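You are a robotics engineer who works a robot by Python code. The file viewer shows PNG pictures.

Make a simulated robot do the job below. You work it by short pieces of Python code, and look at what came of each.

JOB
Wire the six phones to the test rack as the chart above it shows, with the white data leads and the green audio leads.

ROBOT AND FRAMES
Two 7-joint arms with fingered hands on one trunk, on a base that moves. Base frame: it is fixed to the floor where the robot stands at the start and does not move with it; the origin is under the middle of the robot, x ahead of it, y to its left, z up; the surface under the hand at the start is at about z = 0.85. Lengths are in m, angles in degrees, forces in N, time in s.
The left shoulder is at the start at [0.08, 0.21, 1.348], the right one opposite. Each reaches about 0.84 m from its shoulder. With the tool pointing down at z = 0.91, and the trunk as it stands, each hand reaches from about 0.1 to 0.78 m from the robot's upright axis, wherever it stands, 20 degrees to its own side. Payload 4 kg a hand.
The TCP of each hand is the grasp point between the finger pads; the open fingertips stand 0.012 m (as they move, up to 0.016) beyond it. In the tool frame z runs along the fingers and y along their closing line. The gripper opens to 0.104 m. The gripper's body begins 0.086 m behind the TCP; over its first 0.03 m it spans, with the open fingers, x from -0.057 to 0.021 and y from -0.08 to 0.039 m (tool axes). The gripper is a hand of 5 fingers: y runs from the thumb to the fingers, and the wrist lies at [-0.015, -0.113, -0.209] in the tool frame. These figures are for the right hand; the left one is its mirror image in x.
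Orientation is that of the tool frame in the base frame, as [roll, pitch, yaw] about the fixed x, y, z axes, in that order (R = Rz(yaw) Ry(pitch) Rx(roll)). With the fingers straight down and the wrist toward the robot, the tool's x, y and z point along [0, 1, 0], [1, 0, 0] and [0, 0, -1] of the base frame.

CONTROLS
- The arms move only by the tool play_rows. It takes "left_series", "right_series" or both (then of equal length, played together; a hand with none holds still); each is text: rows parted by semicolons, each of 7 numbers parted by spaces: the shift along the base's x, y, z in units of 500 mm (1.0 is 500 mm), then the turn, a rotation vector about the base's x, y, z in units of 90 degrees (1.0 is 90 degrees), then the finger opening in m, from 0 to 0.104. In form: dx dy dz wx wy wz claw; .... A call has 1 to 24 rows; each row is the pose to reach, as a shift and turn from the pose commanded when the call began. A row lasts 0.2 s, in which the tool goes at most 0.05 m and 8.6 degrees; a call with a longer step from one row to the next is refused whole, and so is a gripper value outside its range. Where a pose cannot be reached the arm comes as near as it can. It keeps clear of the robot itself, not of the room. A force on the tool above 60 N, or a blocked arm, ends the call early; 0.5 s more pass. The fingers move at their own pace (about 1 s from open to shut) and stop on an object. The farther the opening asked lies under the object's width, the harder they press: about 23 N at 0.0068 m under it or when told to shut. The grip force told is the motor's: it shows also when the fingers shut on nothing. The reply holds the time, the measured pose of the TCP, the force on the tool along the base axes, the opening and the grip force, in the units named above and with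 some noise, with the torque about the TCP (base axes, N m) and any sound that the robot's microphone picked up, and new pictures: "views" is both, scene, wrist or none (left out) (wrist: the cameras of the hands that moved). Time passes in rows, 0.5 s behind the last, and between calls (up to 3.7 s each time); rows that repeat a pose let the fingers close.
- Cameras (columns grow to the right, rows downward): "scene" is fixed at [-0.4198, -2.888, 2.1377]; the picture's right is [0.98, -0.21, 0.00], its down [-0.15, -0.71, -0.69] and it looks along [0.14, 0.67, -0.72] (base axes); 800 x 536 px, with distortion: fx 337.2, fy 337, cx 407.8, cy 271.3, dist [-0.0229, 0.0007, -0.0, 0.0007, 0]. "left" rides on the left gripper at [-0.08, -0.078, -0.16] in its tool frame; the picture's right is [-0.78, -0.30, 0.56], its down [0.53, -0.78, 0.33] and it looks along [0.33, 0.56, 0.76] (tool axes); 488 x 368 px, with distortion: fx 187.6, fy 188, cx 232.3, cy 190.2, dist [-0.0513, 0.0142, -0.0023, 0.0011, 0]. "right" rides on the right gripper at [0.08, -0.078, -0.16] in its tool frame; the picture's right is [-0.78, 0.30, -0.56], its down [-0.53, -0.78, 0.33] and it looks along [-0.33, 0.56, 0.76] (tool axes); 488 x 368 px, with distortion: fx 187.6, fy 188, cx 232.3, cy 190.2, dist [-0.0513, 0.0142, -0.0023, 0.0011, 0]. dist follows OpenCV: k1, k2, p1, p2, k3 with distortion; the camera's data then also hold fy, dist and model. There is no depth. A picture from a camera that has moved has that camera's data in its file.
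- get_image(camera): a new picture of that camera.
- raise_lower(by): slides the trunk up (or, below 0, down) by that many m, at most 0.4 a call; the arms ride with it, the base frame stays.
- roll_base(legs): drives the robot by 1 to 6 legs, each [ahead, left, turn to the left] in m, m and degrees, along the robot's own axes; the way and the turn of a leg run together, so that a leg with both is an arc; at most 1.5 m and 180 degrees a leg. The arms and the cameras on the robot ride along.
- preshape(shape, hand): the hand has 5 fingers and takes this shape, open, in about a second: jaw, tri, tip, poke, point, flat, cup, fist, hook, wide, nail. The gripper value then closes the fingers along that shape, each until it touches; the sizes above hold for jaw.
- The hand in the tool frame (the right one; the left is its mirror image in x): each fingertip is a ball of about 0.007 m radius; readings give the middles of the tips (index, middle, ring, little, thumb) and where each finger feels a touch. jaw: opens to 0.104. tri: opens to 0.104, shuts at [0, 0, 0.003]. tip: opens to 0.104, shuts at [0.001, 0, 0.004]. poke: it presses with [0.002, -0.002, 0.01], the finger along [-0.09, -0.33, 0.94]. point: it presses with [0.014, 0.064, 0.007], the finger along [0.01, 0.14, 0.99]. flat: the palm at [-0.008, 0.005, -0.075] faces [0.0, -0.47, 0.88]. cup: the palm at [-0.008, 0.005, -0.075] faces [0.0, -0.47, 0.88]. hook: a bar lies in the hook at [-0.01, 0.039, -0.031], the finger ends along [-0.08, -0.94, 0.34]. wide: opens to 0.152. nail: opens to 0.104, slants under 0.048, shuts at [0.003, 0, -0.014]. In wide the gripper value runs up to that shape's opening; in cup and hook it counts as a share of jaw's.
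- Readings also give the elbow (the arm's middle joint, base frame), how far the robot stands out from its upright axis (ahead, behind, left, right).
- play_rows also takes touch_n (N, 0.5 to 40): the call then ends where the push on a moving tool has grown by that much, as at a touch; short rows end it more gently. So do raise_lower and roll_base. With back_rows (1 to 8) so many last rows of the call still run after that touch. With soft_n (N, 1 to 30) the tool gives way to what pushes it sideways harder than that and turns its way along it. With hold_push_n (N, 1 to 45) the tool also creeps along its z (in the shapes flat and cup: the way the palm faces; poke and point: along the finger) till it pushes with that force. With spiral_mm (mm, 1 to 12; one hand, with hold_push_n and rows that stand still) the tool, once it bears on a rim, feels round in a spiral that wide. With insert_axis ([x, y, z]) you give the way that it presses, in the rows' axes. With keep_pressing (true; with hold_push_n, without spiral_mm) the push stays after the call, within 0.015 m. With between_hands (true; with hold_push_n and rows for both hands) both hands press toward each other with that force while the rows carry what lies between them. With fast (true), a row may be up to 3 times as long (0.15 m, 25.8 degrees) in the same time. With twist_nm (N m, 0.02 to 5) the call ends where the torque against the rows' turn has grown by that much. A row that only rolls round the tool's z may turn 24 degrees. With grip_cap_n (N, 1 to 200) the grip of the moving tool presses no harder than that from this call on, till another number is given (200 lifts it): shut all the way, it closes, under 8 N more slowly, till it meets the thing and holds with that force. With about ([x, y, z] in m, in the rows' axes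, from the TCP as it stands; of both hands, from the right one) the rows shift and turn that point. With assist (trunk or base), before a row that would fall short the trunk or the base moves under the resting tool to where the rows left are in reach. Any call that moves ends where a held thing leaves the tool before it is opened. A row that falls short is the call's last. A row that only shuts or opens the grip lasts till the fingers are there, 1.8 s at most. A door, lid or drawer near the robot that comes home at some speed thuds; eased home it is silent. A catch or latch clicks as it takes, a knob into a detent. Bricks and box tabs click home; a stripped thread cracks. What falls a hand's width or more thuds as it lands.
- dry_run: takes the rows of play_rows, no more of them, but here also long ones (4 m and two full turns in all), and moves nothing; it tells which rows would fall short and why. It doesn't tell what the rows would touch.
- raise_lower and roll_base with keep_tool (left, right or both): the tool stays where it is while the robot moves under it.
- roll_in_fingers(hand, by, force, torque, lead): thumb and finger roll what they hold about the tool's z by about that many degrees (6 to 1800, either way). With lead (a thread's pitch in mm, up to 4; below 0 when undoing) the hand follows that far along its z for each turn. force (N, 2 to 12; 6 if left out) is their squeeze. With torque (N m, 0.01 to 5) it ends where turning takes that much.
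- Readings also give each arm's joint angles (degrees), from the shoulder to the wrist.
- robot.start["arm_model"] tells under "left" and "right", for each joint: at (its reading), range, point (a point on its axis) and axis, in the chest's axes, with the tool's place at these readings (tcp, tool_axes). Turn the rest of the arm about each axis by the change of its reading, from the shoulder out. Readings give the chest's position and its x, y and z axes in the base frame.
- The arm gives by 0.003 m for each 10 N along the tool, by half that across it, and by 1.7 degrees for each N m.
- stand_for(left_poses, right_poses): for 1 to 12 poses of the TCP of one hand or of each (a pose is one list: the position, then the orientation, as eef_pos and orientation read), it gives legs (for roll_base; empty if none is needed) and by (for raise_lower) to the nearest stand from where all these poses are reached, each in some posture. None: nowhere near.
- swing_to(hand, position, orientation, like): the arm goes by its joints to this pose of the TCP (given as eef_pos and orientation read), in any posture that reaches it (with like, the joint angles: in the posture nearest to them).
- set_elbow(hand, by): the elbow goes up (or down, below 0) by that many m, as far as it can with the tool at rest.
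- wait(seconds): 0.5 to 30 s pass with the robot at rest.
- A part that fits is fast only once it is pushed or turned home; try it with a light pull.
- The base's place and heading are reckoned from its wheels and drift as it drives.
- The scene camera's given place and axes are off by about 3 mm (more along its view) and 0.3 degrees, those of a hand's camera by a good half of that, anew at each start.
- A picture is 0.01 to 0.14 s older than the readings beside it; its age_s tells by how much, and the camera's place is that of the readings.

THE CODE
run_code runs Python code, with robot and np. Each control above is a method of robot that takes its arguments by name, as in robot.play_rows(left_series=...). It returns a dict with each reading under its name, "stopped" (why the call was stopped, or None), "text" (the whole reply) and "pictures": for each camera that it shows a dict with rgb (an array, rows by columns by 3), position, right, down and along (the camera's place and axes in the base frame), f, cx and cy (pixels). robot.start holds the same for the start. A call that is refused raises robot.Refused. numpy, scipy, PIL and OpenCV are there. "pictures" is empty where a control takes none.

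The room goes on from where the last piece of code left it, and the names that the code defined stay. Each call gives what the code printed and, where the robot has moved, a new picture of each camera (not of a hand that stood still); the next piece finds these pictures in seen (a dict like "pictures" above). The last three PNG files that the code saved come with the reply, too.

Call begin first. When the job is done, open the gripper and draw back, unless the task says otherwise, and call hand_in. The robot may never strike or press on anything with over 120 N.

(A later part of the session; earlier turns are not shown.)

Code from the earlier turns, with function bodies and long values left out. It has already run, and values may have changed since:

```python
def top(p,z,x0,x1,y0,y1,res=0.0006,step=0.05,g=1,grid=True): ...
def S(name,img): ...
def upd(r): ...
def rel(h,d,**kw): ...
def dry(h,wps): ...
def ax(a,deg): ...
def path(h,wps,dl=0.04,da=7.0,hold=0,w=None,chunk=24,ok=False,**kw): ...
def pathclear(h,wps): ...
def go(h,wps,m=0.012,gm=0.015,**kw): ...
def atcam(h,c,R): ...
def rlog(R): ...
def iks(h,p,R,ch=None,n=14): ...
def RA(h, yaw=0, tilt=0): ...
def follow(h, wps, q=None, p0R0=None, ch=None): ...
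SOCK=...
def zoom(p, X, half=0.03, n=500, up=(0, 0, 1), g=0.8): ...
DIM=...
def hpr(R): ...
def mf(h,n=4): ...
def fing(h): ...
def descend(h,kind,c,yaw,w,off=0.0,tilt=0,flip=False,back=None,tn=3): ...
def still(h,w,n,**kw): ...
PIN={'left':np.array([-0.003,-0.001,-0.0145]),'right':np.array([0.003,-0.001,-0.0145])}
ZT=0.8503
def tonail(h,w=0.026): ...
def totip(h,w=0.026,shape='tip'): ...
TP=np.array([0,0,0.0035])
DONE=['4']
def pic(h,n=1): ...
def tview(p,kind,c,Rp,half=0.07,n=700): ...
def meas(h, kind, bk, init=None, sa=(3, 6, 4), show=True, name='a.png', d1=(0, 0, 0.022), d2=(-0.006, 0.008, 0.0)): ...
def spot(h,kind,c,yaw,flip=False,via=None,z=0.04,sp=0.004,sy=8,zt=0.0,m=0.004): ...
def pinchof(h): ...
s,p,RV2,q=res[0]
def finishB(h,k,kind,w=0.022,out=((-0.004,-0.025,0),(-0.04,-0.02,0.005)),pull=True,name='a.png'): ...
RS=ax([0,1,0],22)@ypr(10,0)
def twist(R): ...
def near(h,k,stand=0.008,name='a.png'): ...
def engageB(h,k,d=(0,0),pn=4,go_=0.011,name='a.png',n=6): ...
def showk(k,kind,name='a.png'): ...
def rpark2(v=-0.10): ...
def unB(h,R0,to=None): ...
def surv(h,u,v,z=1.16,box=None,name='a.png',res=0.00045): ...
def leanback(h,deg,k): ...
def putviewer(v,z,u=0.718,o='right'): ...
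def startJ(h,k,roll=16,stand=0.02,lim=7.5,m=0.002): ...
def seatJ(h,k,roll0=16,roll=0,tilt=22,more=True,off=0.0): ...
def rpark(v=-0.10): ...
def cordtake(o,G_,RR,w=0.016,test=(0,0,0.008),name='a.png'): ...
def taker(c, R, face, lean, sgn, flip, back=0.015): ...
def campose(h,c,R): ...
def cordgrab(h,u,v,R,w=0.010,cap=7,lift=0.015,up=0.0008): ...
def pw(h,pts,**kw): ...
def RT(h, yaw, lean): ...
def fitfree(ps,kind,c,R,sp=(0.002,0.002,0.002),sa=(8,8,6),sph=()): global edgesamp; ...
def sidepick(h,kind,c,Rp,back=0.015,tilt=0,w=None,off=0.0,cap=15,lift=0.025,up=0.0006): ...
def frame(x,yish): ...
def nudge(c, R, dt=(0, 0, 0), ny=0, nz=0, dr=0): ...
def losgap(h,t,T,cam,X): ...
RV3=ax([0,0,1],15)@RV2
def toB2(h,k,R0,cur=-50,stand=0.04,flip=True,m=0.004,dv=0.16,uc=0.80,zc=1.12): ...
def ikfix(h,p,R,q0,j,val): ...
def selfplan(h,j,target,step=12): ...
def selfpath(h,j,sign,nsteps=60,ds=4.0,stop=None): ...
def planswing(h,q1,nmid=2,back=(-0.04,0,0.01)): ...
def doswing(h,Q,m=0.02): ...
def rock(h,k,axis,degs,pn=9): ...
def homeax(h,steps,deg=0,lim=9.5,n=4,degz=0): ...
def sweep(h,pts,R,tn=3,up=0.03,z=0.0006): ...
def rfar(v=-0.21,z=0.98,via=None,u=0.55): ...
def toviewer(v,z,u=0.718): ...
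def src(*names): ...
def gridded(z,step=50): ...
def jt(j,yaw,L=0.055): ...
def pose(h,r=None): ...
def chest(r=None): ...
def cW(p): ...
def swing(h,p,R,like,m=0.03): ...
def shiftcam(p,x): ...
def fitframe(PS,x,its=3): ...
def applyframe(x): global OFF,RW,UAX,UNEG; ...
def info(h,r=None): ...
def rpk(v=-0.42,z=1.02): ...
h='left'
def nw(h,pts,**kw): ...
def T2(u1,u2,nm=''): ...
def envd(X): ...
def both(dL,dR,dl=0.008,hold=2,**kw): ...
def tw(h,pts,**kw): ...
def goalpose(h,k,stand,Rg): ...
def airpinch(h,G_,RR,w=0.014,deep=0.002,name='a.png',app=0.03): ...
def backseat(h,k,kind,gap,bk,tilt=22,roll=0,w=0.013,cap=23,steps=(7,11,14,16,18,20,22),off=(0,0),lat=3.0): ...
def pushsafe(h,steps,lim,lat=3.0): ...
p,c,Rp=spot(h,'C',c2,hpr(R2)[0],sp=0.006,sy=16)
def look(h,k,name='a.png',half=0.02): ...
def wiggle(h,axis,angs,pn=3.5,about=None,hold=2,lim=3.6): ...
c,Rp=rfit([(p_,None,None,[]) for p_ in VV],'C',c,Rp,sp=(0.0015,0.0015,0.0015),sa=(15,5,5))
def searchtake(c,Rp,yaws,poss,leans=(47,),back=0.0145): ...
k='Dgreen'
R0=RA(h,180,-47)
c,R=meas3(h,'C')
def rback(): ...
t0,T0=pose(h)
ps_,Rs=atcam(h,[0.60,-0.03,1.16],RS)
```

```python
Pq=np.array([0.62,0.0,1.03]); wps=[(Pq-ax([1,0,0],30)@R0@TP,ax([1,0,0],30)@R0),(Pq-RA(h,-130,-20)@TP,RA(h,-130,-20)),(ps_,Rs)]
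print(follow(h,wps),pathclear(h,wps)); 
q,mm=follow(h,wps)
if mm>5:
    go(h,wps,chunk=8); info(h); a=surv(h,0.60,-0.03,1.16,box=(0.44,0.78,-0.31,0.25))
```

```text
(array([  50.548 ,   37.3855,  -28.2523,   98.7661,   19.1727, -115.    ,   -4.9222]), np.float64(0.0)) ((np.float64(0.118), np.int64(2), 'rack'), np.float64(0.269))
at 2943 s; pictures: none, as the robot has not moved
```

```python
for uu,vv,zz in ((0.60,-0.03,1.16),(0.60,-0.06,1.13),(0.63,-0.06,1.13)):
    ps_,Rs=atcam(h,[uu,vv,zz],RS)
    for mg,q,e in iks(h,ps_,Rs,n=20)[:4]: print(uu,vv,zz,round(mg),q.round(0),e.round(3))
    wps=[(Pq-ax([1,0,0],30)@R0@TP,ax([1,0,0],30)@R0),(Pq-RA(h,-130,-20)@TP,RA(h,-130,-20)),(ps_,Rs)]
    print(follow(h,wps),dry(h,wps)[:100])
```

```text
0.6 -0.03 1.16 34 [-20.  90.  99.  99. 105.  73. 107.] [ 0.532 -0.239  1.271]
0.6 -0.03 1.16 28 [ 79.  75. -86.  99.  66. -84.  28.] [0.295 0.171 1.191]
0.6 -0.03 1.16 26 [  77.   98. -105.   99.   84.  -63.   34.] [0.308 0.175 1.313]
0.6 -0.03 1.16 25 [  78.   93. -101.   99. -101.   68. -147.] [0.303 0.179 1.285]
(array([  50.548 ,   37.3855,  -28.2523,   98.7661,   19.1727, -115.    ,   -4.9222]), np.float64(0.0)) every row is in reach
left fingertips at the last pose, as now bent (base frame): [[0.588, 0.191, 0.
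0.6 -0.06 1.13 41 [-26.  83.  99. 101. 112.  73. 111.] [ 0.515 -0.268  1.233]
0.6 -0.06 1.13 40 [-26.  81.  98. 101. -67. -75. -69.] [ 0.513 -0.268  1.225]
0.6 -0.06 1.13 33 [  74.   91. -106.  101. -105.   65. -139.] [0.323 0.176 1.279]
0.6 -0.06 1.13 31 [  76.   84. -100.  101.   70.  -71.   39.] [0.315 0.177 1.242]
(array([  39.9627,   29.3408,  -19.2139,  100.8256,    9.7564, -112.5718,   -7.4344]), np.float64(2.4281675398622724)) every row is in reach
left fingertips at the last pose, as now bent (base frame): [[0.594, 0.161, 0.
0.63 -0.06 1.13 39 [-25.  79.  95.  94. -67. -76. -63.] [ 0.515 -0.262  1.213]
0.63 -0.06 1.13 36 [ 71.  79. -95.  94.  67. -76.  35.] [0.336 0.168 1.213]
0.63 -0.06 1.13 31 [  69.   89. -104.   94. -105.   66. -141.] [0.347 0.17  1.269]
(array([  37.252 ,   33.4907,  -19.1923,   94.3475,   10.2179, -110.114 ,   -5.4178]), np.float64(4.8860469649506655)) every row is in reach
left fingertips at the last pose, as now bent (base frame): [[0.623, 0.168, 0.
at 2947 s; pictures: scene
```

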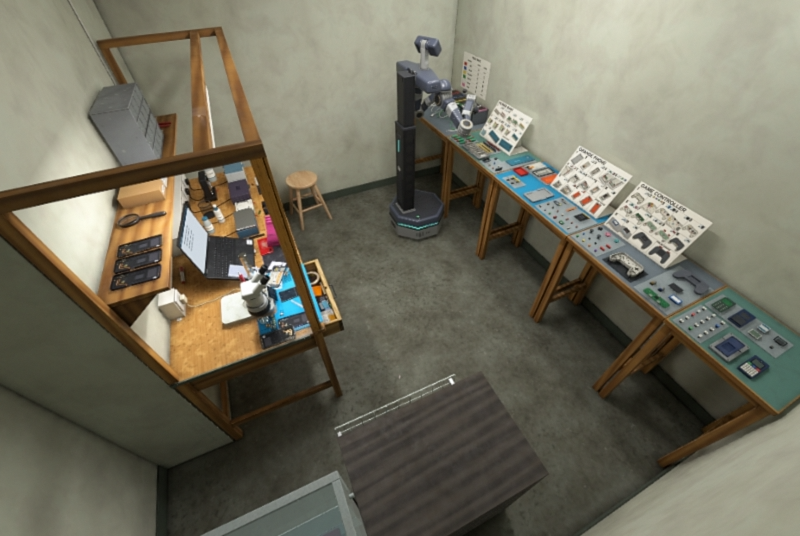

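```python
go(h,wps[:2],chunk=8); info(h)
a=surv(h,0.61,-0.05,1.15,box=(0.44,0.78,-0.31,0.25)); info(h)
```

```text
left p [ 0.6188 -0.0005  1.0338] x [0.6  0.72 0.34] z [ 0.22  0.26 -0.94] F [ 0.8 -0.4  0.3] w 0.0236 g 0.1 
   q [47.1, 26.1, -17.7, 117.4, 36.5, -105.0, -53.5] elb [ 0.331 -0.027  0.992] stop None
left p [0.6062 0.0424 0.9807] x [-0.16  0.98  0.07] z [-0.38  0.   -0.93] F [-0.2  0.4  0. ] w 0.0236 g 0.1 
   q [41.2, 34.2, -20.2, 99.1, 12.1, -115.3, -6.6] elb [ 0.368 -0.008  1.008] stop None
at 2958 s; pictures: scene, left, a.png
```

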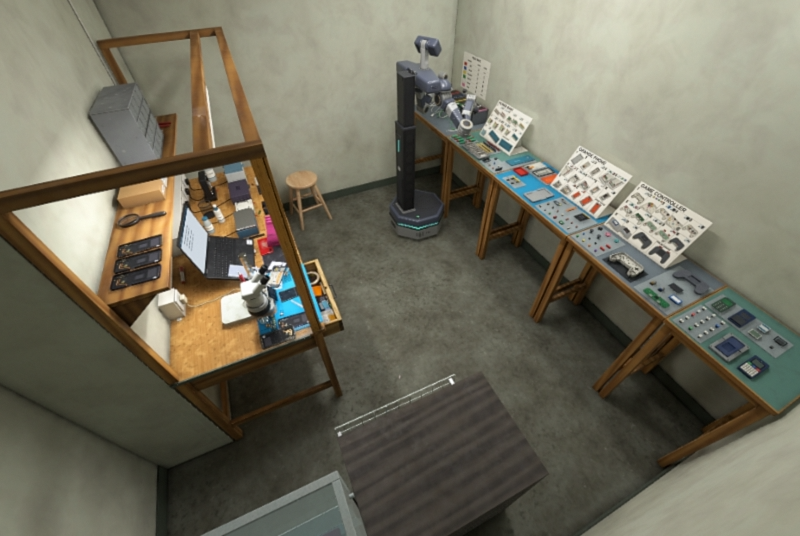

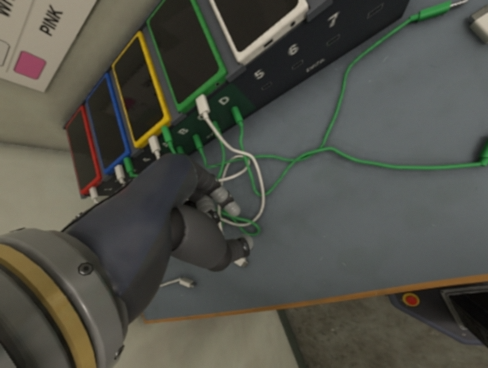

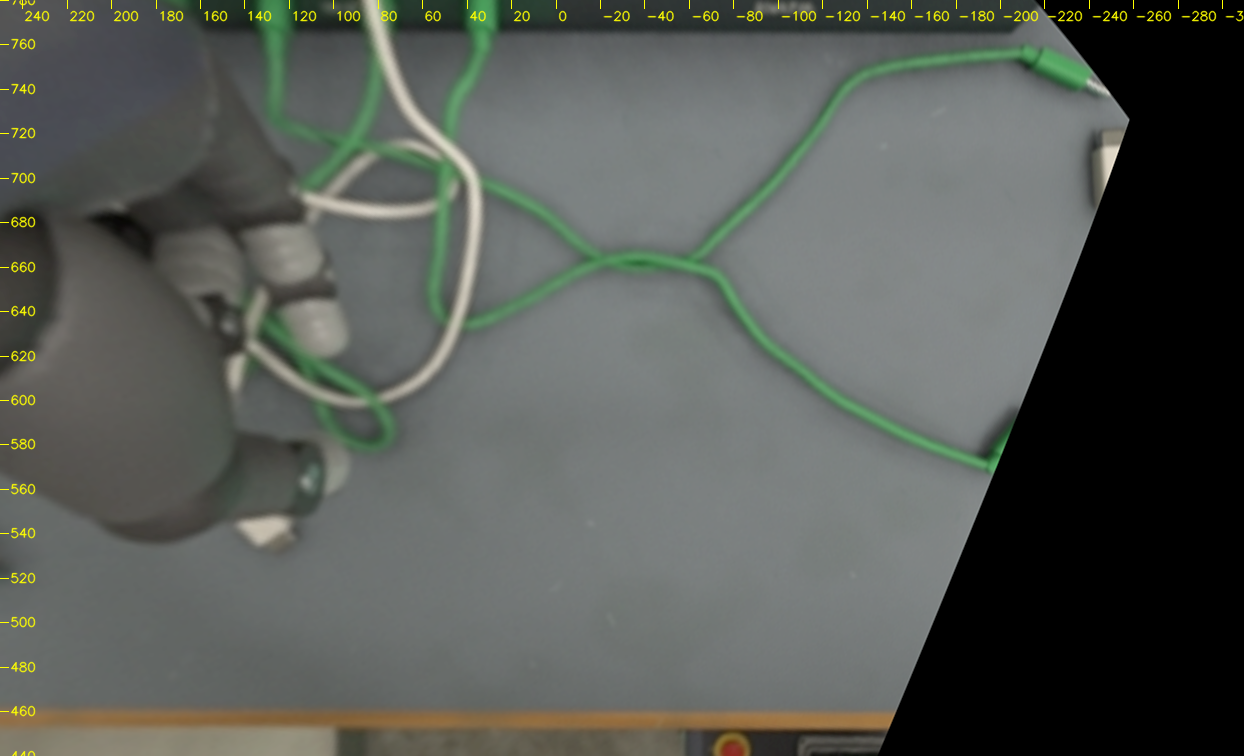

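```python
r=upd(robot.set_elbow(hand=h,by=0.17)); info(h)
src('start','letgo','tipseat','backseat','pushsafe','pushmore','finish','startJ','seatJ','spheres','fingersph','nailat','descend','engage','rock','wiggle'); print(DIM, PIN, TP); print({k_:(v*1000).round(1) for k_,v in SOCK.items()})
```

```text
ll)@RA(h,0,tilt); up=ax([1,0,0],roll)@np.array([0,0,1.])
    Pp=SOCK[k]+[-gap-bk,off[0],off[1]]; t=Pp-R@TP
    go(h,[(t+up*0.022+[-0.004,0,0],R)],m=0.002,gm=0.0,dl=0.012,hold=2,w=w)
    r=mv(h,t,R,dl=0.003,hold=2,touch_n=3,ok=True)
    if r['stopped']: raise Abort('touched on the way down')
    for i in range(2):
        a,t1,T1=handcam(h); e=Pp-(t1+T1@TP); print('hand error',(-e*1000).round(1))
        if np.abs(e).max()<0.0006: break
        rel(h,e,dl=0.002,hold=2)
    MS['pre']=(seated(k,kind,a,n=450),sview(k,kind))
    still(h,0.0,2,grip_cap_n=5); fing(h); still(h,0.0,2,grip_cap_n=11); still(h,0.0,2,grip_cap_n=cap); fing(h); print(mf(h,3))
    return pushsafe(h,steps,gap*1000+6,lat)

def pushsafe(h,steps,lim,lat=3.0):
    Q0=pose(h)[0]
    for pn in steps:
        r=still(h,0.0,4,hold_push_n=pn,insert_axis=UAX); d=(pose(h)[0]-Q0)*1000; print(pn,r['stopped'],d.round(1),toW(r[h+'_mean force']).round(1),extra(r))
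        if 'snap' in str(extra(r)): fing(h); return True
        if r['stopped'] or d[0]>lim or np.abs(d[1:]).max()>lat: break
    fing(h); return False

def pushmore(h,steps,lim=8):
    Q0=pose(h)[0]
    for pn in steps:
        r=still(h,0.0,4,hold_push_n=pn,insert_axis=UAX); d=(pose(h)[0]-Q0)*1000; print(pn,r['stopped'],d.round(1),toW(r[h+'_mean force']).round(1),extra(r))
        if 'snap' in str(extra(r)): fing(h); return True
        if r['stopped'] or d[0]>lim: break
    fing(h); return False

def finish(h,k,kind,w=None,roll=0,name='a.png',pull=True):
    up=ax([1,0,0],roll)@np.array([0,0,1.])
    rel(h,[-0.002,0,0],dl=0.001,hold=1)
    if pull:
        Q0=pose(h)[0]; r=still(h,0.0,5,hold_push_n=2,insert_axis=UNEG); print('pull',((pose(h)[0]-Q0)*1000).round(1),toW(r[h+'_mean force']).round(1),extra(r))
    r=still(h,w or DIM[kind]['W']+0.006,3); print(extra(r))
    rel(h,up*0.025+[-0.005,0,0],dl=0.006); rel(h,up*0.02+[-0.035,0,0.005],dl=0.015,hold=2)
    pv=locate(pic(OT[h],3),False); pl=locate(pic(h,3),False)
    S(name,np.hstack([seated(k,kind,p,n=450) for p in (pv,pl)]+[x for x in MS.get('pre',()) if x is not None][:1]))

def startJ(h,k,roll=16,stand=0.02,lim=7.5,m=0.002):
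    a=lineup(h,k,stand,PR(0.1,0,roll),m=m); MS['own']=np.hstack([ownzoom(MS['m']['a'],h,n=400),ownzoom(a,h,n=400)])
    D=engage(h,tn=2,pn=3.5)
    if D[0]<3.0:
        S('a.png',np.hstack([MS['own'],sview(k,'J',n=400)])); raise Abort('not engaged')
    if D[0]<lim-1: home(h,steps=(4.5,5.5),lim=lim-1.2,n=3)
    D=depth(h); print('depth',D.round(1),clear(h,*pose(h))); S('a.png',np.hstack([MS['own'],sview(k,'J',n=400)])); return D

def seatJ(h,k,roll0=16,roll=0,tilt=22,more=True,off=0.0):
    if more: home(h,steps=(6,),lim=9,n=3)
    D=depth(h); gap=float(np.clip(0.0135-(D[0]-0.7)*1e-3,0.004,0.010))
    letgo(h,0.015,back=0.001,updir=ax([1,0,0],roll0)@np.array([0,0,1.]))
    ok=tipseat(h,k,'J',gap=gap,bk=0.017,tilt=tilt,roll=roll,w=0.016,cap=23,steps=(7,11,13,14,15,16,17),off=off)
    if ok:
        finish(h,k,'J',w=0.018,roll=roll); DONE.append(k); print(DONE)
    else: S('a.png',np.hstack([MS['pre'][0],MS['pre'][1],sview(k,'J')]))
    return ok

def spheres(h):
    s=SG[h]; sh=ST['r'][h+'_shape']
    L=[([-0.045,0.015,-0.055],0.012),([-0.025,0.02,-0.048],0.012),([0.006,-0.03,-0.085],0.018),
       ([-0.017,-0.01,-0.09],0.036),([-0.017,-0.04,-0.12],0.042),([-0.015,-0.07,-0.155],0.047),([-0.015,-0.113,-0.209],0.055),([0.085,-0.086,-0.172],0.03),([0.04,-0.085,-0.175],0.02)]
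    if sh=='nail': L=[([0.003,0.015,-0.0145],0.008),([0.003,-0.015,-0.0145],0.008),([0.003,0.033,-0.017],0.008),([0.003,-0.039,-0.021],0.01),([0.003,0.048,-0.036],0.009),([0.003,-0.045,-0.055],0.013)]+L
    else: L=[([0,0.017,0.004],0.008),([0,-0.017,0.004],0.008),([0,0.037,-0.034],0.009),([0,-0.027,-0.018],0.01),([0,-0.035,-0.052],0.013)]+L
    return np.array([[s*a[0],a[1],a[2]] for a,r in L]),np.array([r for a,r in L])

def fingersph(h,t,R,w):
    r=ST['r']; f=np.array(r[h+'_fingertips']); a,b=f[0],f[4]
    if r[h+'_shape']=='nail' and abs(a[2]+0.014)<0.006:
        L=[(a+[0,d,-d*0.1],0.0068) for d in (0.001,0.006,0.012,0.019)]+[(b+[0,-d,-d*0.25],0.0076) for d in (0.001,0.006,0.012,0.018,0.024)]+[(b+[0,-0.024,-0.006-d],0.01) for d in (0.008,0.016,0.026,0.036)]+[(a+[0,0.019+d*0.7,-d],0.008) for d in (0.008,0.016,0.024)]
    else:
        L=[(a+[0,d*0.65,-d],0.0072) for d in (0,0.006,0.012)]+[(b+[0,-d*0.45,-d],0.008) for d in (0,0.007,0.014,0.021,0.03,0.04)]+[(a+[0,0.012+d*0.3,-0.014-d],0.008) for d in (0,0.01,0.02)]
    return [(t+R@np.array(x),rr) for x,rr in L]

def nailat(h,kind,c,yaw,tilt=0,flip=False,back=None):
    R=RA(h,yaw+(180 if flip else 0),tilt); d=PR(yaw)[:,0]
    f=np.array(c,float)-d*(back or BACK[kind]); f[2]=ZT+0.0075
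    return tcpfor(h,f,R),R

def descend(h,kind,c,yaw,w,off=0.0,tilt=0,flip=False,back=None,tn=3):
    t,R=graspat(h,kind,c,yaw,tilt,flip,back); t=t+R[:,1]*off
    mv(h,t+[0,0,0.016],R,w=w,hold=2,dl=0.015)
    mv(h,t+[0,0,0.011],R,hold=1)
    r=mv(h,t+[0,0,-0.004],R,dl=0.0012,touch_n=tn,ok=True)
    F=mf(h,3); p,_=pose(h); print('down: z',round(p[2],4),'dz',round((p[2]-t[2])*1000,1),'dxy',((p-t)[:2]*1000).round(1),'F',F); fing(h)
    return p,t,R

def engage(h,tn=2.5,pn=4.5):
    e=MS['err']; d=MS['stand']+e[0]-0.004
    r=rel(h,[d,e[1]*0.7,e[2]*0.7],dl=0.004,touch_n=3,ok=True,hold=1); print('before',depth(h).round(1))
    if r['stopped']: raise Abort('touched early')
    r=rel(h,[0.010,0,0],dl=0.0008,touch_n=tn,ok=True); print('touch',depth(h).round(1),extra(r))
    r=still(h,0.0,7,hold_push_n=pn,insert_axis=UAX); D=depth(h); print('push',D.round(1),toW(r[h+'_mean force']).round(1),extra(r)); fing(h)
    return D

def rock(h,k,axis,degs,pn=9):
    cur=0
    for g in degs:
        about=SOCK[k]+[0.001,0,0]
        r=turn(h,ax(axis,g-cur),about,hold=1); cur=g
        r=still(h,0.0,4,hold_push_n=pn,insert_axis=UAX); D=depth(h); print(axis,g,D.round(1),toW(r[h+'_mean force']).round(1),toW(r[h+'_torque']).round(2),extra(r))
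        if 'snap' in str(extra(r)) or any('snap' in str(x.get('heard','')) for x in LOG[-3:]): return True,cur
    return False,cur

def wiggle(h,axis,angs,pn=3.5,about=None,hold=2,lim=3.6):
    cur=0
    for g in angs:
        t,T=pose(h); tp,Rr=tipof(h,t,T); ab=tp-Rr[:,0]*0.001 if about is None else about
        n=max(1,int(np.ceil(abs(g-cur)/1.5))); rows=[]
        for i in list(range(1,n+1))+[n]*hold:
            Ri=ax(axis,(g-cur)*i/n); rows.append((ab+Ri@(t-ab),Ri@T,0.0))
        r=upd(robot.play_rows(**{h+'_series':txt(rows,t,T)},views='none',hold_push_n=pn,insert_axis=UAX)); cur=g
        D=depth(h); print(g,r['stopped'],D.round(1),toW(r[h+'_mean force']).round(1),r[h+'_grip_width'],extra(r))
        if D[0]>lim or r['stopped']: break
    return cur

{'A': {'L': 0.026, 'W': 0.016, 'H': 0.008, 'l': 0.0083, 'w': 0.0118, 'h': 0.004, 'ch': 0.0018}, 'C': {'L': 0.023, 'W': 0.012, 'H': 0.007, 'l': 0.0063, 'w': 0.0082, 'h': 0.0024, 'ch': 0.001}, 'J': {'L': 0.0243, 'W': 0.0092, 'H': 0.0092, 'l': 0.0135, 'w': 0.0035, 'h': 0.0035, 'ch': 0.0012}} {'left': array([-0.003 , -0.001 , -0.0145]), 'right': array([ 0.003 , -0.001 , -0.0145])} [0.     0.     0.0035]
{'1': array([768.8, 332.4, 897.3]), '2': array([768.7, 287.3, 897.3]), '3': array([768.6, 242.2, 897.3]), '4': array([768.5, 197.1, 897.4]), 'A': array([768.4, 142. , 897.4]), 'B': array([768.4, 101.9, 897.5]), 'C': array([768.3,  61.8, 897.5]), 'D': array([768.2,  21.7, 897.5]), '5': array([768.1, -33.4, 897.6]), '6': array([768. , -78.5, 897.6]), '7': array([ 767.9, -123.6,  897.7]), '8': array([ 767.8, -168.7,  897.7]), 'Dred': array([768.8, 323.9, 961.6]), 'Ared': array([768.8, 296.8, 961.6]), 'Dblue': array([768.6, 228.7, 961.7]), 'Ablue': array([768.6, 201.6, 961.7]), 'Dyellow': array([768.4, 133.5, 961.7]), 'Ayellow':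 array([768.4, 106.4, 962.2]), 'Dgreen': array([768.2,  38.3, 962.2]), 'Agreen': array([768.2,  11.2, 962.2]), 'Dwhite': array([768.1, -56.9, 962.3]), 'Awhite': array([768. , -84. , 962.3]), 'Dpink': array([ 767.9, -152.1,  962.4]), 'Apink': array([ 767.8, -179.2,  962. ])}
at 2963 s; pictures: scene
```

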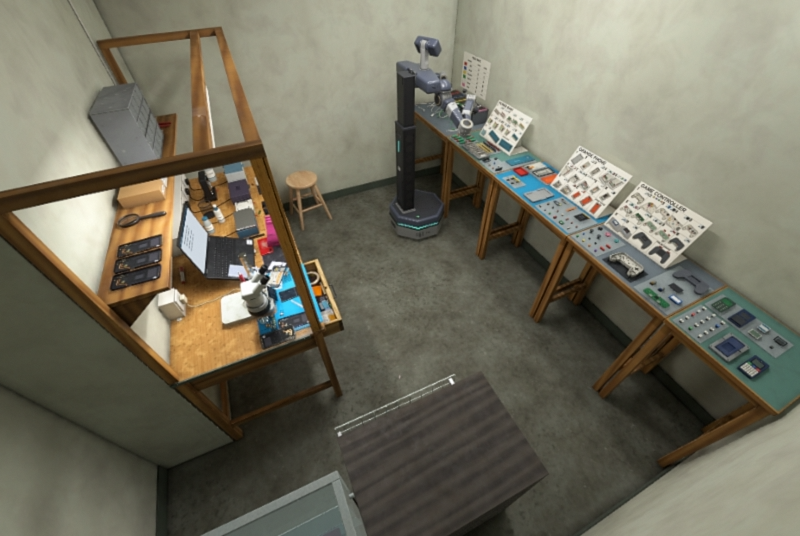

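```python
info(h); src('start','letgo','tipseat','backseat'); import inspect; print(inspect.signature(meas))
```

```text
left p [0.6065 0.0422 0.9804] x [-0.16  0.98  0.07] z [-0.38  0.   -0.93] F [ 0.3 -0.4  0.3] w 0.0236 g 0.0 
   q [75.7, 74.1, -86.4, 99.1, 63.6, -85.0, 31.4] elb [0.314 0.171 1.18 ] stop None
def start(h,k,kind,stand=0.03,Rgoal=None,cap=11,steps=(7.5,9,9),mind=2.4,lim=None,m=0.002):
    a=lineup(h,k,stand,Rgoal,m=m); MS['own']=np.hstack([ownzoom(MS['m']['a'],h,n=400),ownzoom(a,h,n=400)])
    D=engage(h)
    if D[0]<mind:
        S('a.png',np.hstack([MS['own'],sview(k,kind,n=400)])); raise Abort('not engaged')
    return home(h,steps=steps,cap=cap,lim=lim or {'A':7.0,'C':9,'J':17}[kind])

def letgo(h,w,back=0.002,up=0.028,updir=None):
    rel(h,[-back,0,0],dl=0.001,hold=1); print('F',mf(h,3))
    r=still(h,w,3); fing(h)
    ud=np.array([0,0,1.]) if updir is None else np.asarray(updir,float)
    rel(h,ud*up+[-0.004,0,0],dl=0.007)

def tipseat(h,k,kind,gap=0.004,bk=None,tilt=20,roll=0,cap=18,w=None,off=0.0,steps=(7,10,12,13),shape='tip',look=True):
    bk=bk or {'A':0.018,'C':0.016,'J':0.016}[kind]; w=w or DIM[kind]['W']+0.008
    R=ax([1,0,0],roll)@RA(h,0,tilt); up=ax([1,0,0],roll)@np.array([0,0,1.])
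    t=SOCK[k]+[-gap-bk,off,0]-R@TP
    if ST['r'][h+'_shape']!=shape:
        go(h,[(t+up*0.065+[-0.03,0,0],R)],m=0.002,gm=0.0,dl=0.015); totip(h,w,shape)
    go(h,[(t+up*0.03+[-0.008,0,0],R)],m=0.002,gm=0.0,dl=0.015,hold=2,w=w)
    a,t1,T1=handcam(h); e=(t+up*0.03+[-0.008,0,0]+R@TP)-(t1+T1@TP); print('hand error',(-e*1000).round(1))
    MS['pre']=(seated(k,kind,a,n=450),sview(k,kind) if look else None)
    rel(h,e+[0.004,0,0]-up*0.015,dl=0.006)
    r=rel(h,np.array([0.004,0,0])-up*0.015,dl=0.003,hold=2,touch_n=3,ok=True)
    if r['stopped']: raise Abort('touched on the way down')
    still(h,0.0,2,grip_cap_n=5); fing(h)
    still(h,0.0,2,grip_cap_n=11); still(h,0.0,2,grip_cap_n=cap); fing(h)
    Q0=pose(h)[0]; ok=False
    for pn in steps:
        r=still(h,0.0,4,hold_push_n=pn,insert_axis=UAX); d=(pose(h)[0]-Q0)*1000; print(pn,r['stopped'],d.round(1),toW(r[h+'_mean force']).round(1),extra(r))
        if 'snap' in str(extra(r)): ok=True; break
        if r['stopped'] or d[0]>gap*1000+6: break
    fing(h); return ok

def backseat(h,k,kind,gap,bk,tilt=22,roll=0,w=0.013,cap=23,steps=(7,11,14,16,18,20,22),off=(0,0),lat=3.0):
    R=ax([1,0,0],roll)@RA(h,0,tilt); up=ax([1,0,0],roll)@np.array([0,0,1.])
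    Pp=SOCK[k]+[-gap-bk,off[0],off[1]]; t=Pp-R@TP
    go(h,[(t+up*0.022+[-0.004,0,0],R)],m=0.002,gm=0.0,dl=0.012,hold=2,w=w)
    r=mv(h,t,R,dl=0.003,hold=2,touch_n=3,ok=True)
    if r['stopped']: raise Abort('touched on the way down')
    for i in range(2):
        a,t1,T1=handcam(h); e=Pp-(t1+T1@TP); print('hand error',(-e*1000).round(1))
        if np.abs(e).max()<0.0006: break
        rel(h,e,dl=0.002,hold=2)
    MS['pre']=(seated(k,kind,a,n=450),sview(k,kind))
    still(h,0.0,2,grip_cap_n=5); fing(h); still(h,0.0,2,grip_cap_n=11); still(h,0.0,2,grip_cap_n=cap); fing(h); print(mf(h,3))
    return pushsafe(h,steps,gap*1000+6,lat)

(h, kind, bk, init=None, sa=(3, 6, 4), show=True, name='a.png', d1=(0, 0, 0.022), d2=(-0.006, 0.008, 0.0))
at 2963 s; pictures: none, as the robot has not moved
```

```python
rel(h,[-0.02,-0.06,0.0],dl=0.02); tonail(h,0.020)
p,c,Rp=spot(h,'J',[0.59,-0.215],-45,via=[(np.array([0.58,-0.12,0.98]),RA(h,-60,0))],sp=0.008,sy=12); print(c,hpr(Rp)); info(h)
S('a.png',tview(p,'J',c,Rp,half=0.08))
```

```text
Traceback (most recent call last):
  File "code440", line 2, in <module>
    p,c,Rp=spot(h,'J',[0.59,-0.215],-45,via=[(np.array([0.58,-0.12,0.98]),RA(h,-60,0))],sp=0.008,sy=12); print(c,hpr(Rp)); info(h)
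           ~~~~^^^^^^^^^^^^^^^^^^^^^^^^^^^^^^^^^^^^^^^^^^^^^^^^^^^^^^^^^^^^^^^^^^^^^^^^^^^^^^^^^^^^^^^^
  File "code75", line 3, in spot
    t,R=nailat(h,kind,c,yaw,flip=flip);
        ~~~~~~^^^^^^^^^^^^^^^^^^^^^^^^
  File "code45", line 4, in nailat
    f=np.array(c,float)-d*(back or BACK[kind]); f[2]=ZT+0.0075
      ~~~~~~~~~~~~~~~~~^~~~~~~~~~~~~~~~~~~~~~~
ValueError: operands could not be broadcast together with shapes (2,) (3,)
at 2972 s; pictures: scene, left
```

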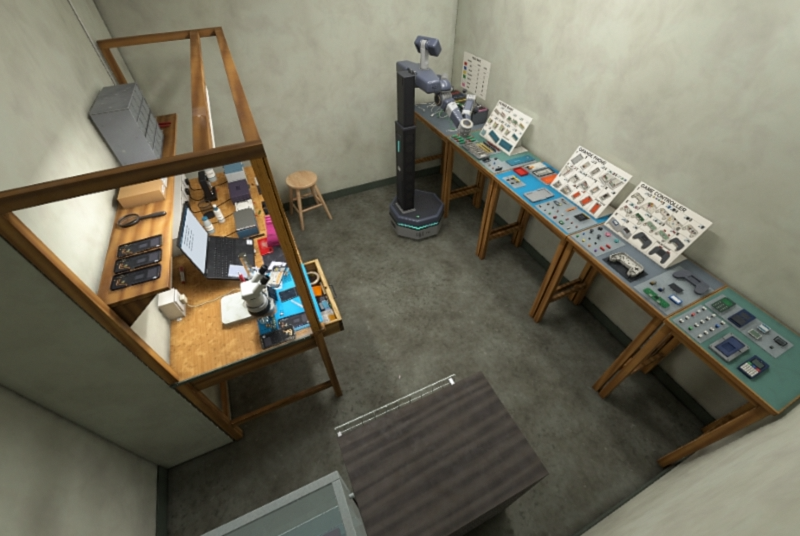

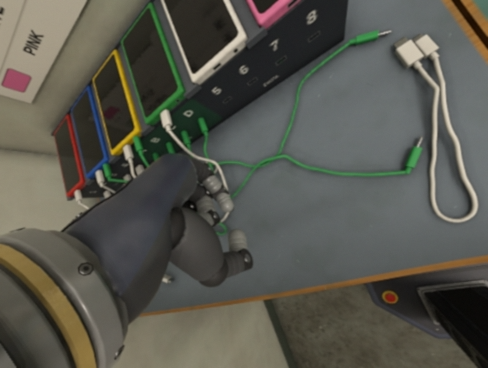

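```python
a=pic(h,2); S('b.png',top(a,ZT+0.005,0.44,0.78,-0.32,0.05,0.0004,0.02,g=0.8,grid=False))
p,c,Rp=spot(h,'J',[0.59,-0.213,0],-45,via=[(np.array([0.58,-0.12,0.98]),RA(h,-60,0))],sp=0.008,sy=12); print(c,hpr(Rp)); info(h)
S('a.png',tview(p,'J',c,Rp,half=0.08))
```

```text
J front [ 592.3 -213.7  854.9] ypr [-41.4  -0.   -0. ] n [54] rms [0.12] sd [0.3 0.3 0.6 1.4 1.4 1. ] 
[ 0.5923 -0.2137  0.8549] [-41.4  -0.   -0. ]
left p [ 0.5636 -0.185   0.8848] x [-0.71  0.71  0.  ] z [ 0.  0. -1.] F [ 1.  -0.4  0.4] w 0.02 g 0.1 
   q [39.9, 46.1, -106.4, 110.6, 10.4, -110.9, 114.3] elb [0.412 0.04  1.063] stop None
at 2980 s; pictures: scene, left, b.png, a.png
```

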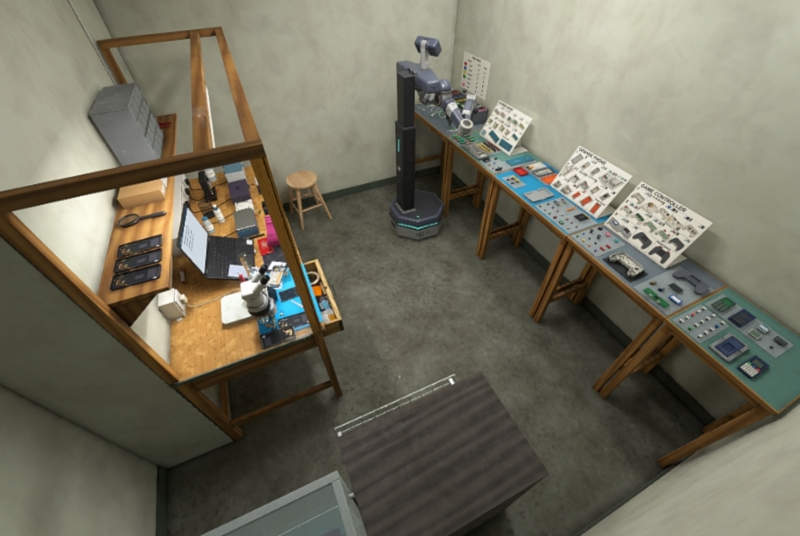

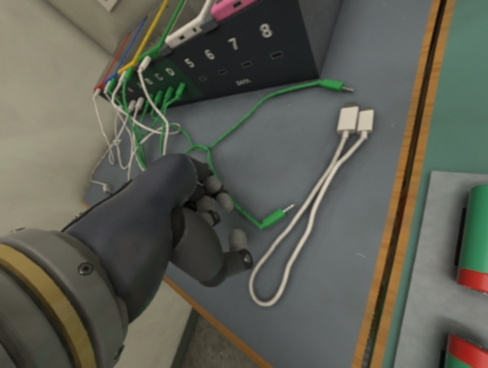

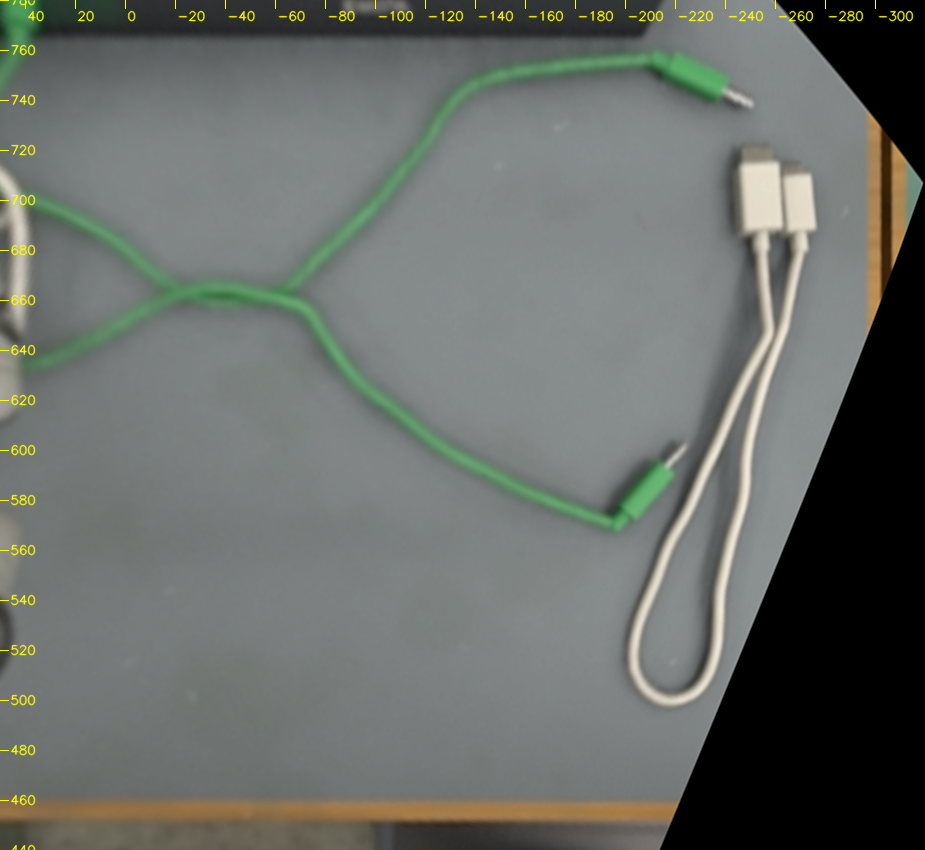

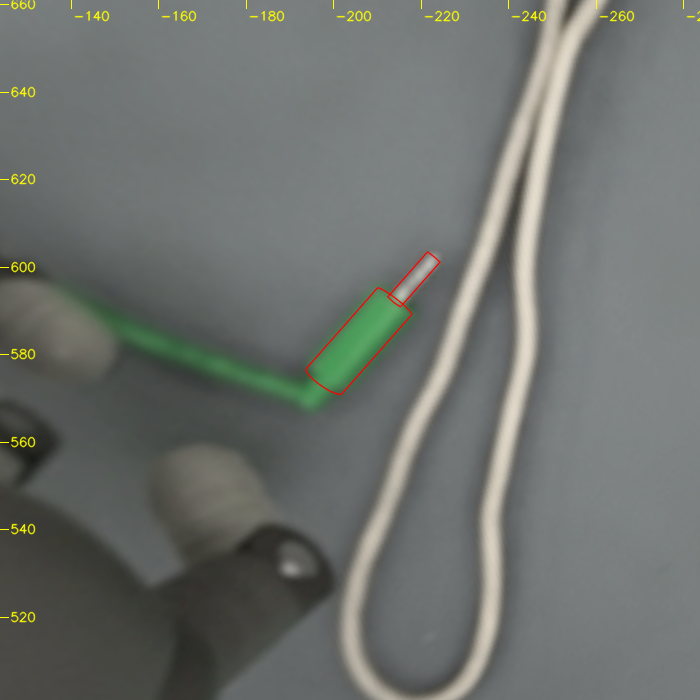

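```python
rel(h,[0,0,0.03]); totip(h,0.012)
Rg=RA(h,-106,0); G=np.array([0.5805,-0.160,ZT+0.0085])
go(h,[(G+[0,0,0.04]-Rg@TP,Rg)],chunk=8,hold=1); info(h)
d=cordgrab(h,G[0],G[1],Rg,w=0.011,lift=0.02)
a=pic(h,2); S('a.png',zoom(a,pinchof(h),0.08,600)['rgb'])
```

```text
left p [ 0.5802 -0.1606  0.9016] x [ 0.27  0.96 -0.  ] z [ 0. -0. -1.] F [-0.2 -0.3  0.1] w 0.0102 g 0.0 
   q [62.4, 77.8, -124.5, 120.0, 21.9, -49.8, 72.7] elb [0.383 0.154 1.215] stop None
STOPPED stopped in row 16 (left hand): the force on the tool changed by as much as was asked; the commanded pose now lies on the row's line, as far along as the tool got
[-0.1  1.6 -0.5] [-0.35 -0.01  0.94]
  w 0.0128 g 0.2 idx [-0.8 12.8  4.2] th [ -0.3 -13.    2.6] touch [[-0.0045, 0.0139, 0.012], None, None, None, None]
[ 0.18 -0.45  0.25]
  w 0.0001 g 7.1 idx [-1.6  2.9  4.4] th [ 0.4 -3.8  2.9] touch None
  w 0.0001 g 6.6 idx [-1.6  2.9  4.4] th [ 1.  -3.7  2.9] touch None
  w 0.0001 g 6.8 idx [-2.   2.2  4.1] th [ 1.4 -4.1  3.6] touch None
tips apart 7.2
at 3007 s; pictures: scene, left, a.png
```

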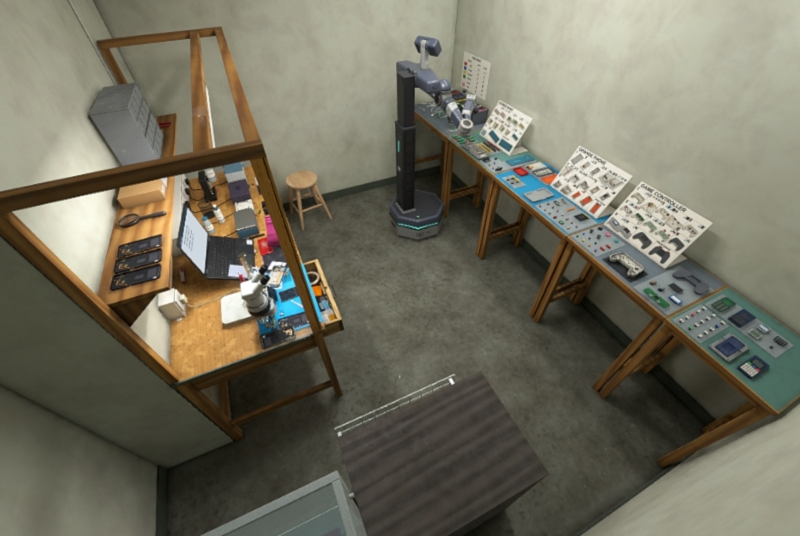

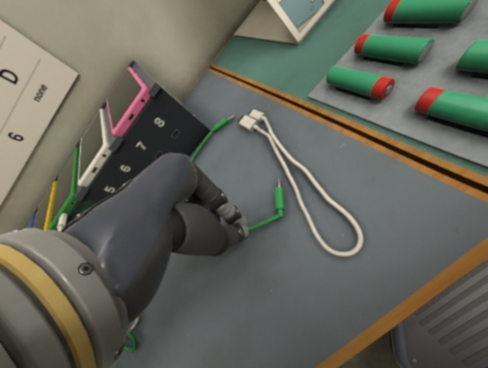

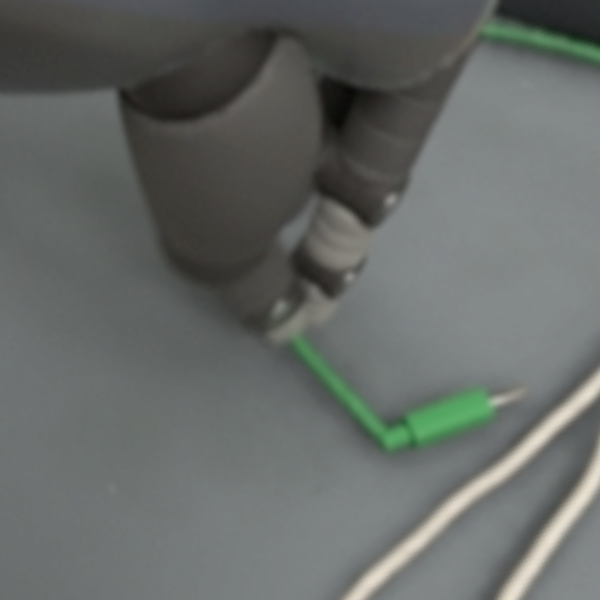

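```python
still(h,0.014,2)
p,c,Rp=spot(h,'J',c,-41,z=0.02); print(c,hpr(Rp))
p1,t,R=descend(h,'J',c,hpr(Rp)[0],0.0145,back=0.014,off=0.001)
rel(h,[0,0,0.0008],hold=2); still(h,0.0,1,grip_cap_n=4); fing(h)
a=pic(h,2); S('a.png',zoom(a,pinchof(h),0.06,600)['rgb']); info(h)
```

```text
J front [ 589.5 -212.4  854.9] ypr [-39.5  -0.   -0. ] n [55] rms [0.16] sd [0.3 0.3 0.6 1.4 1.4 1. ] 
[ 0.5895 -0.2124  0.8549] [-39.5  -0.   -0. ]
STOPPED stopped in row 12 (left hand): the force on the tool changed by as much as was asked; the commanded pose now lies on the row's line, as far along as the tool got
down: z 0.8627 dz 0.4 dxy [-1.9  2.3] F [-0.36 -0.14  1.3 ]
  w 0.0159 g 0.0 idx [-0.4 14.2  4.2] th [  0.  -15.1   3.2] touch [[-0.0028, 0.0154, 0.0119], None, None, None, None]
  w 0.0042 g 3.7 idx [-1.9  7.2  4. ] th [ -0.6 -10.6   3.4] touch [[-0.0009, 0.002, 0.0062], None, None, None, [-0.001, -0.0052, 0.0059]]
left p [ 0.5777 -0.201   0.8634] x [-0.77  0.64 -0.  ] z [-0. -0. -1.] F [-0.2 -0.2  1. ] w 0.0042 g 3.7 
   q [33.9, 40.2, -99.1, 102.1, 6.4, -111.2, 114.6] elb [0.408 0.009 1.04 ] stop None
at 3025 s; pictures: scene, left, a.png
```

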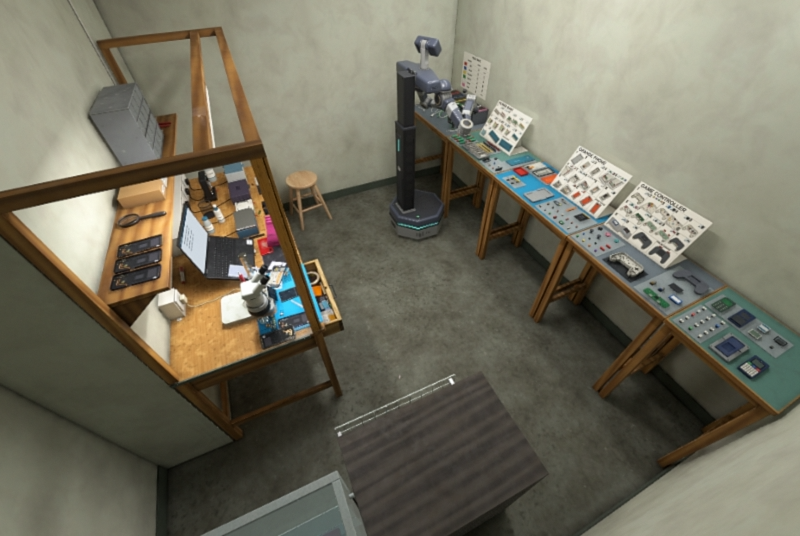

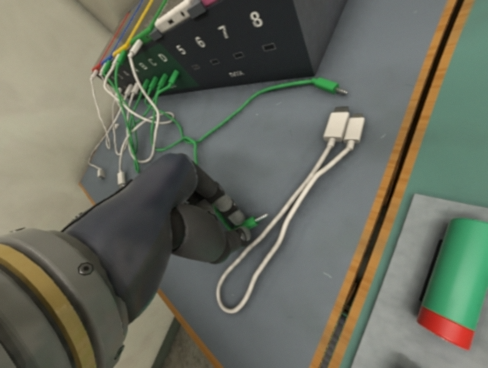

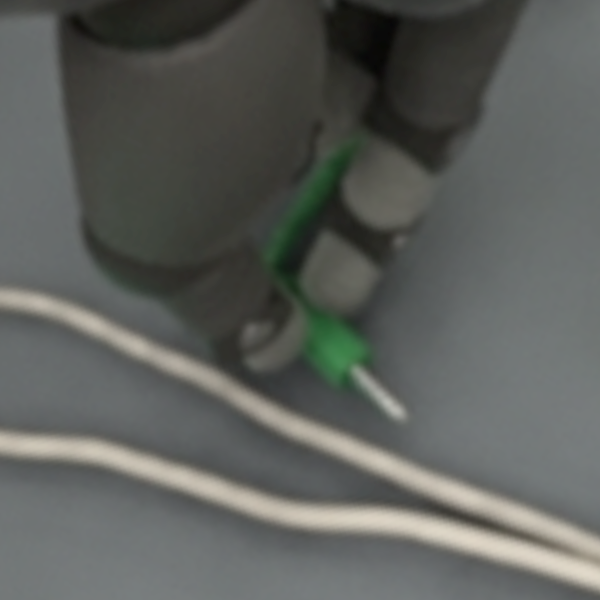

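```python
def slide(h,pts,dl=0.006):
    z=pose(h)[0][2]; return path(h,[(np.array([u_,v_,z]),RA(h,y_,0)) for u_,v_,y_ in pts],dl=dl,da=4,ok=True,hold=1,chunk=12)
r=slide(h,[(0.57,-0.175,-55),(0.535,-0.15,-100),(0.51,-0.11,-125)]); fing(h); print(mf(h,3)); info(h)
```

```text
w 0.0052 g 4.5 idx [-0.8  8.3  4.2] th [-0.6 -8.7  2. ] touch [[-0.0009, 0.0043, 0.0064], None, None, None, [-0.0015, -0.0038, 0.0047]]
[ 1.02 -1.41  4.03]
left p [ 0.5102 -0.1095  0.8634] x [ 0.58  0.82 -0.  ] z [-0.  0. -1.] F [ 0.7 -1.5  4. ] w 0.0052 g 3.8 
   q [72.3, 88.7, -144.8, 119.3, -1.4, -20.4, 76.8] elb [0.34  0.173 1.276] stop None
at 3035 s; pictures: scene, left
```

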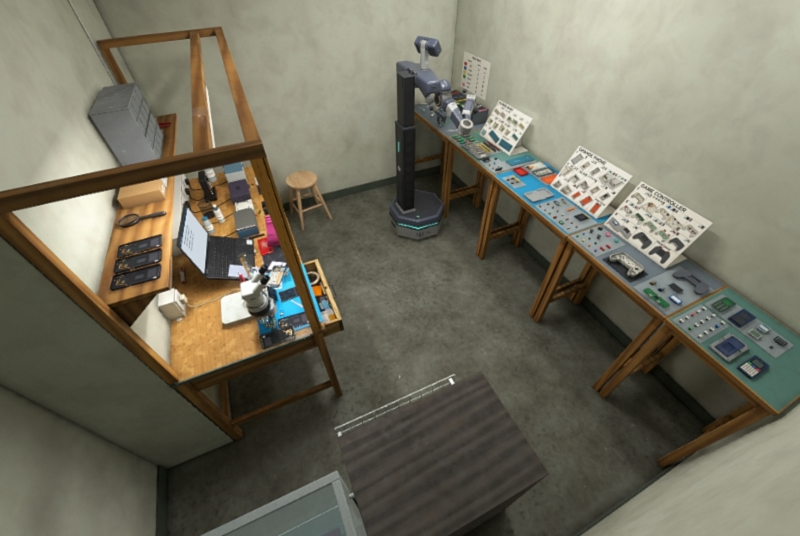

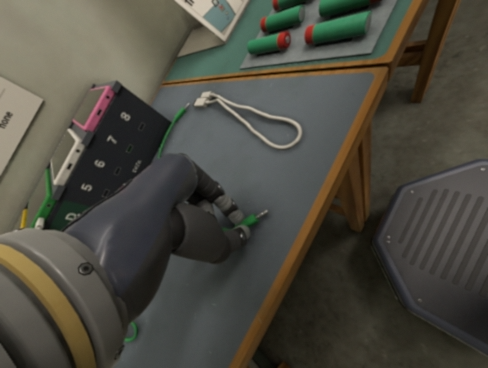

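```python
rel(h,[0,0,0.0006],hold=1); print(mf(h,3))
r=slide(h,[(0.505,-0.05,-135),(0.505,0.0,-140)]); fing(h); print(mf(h,3)); info(h)
b=pic('right',2); S('a.png',zoom(b,[0.60,-0.02,0.86],0.2,900)['rgb'])
```

```text
[ 0.36 -0.91  2.71]
  w 0.0042 g 4.5 idx [-0.3  6.2  3.1] th [-0.8 -8.3  2.3] touch [[-0.0002, 0.0033, 0.0072], None, None, None, [-0.0001, -0.0035, 0.0064]]
[ 0.09 -1.56  3.78]
left p [ 0.5033 -0.0011  0.866 ] x [0.76 0.65 0.  ] z [ 0. -0. -1.] F [-0.1 -1.6  3.9] w 0.0042 g 3.6 
   q [81.7, 97.6, -145.8, 103.8, -7.7, 16.3, 68.1] elb [0.294 0.179 1.32 ] stop None
at 3044 s; pictures: scene, left, a.png
```

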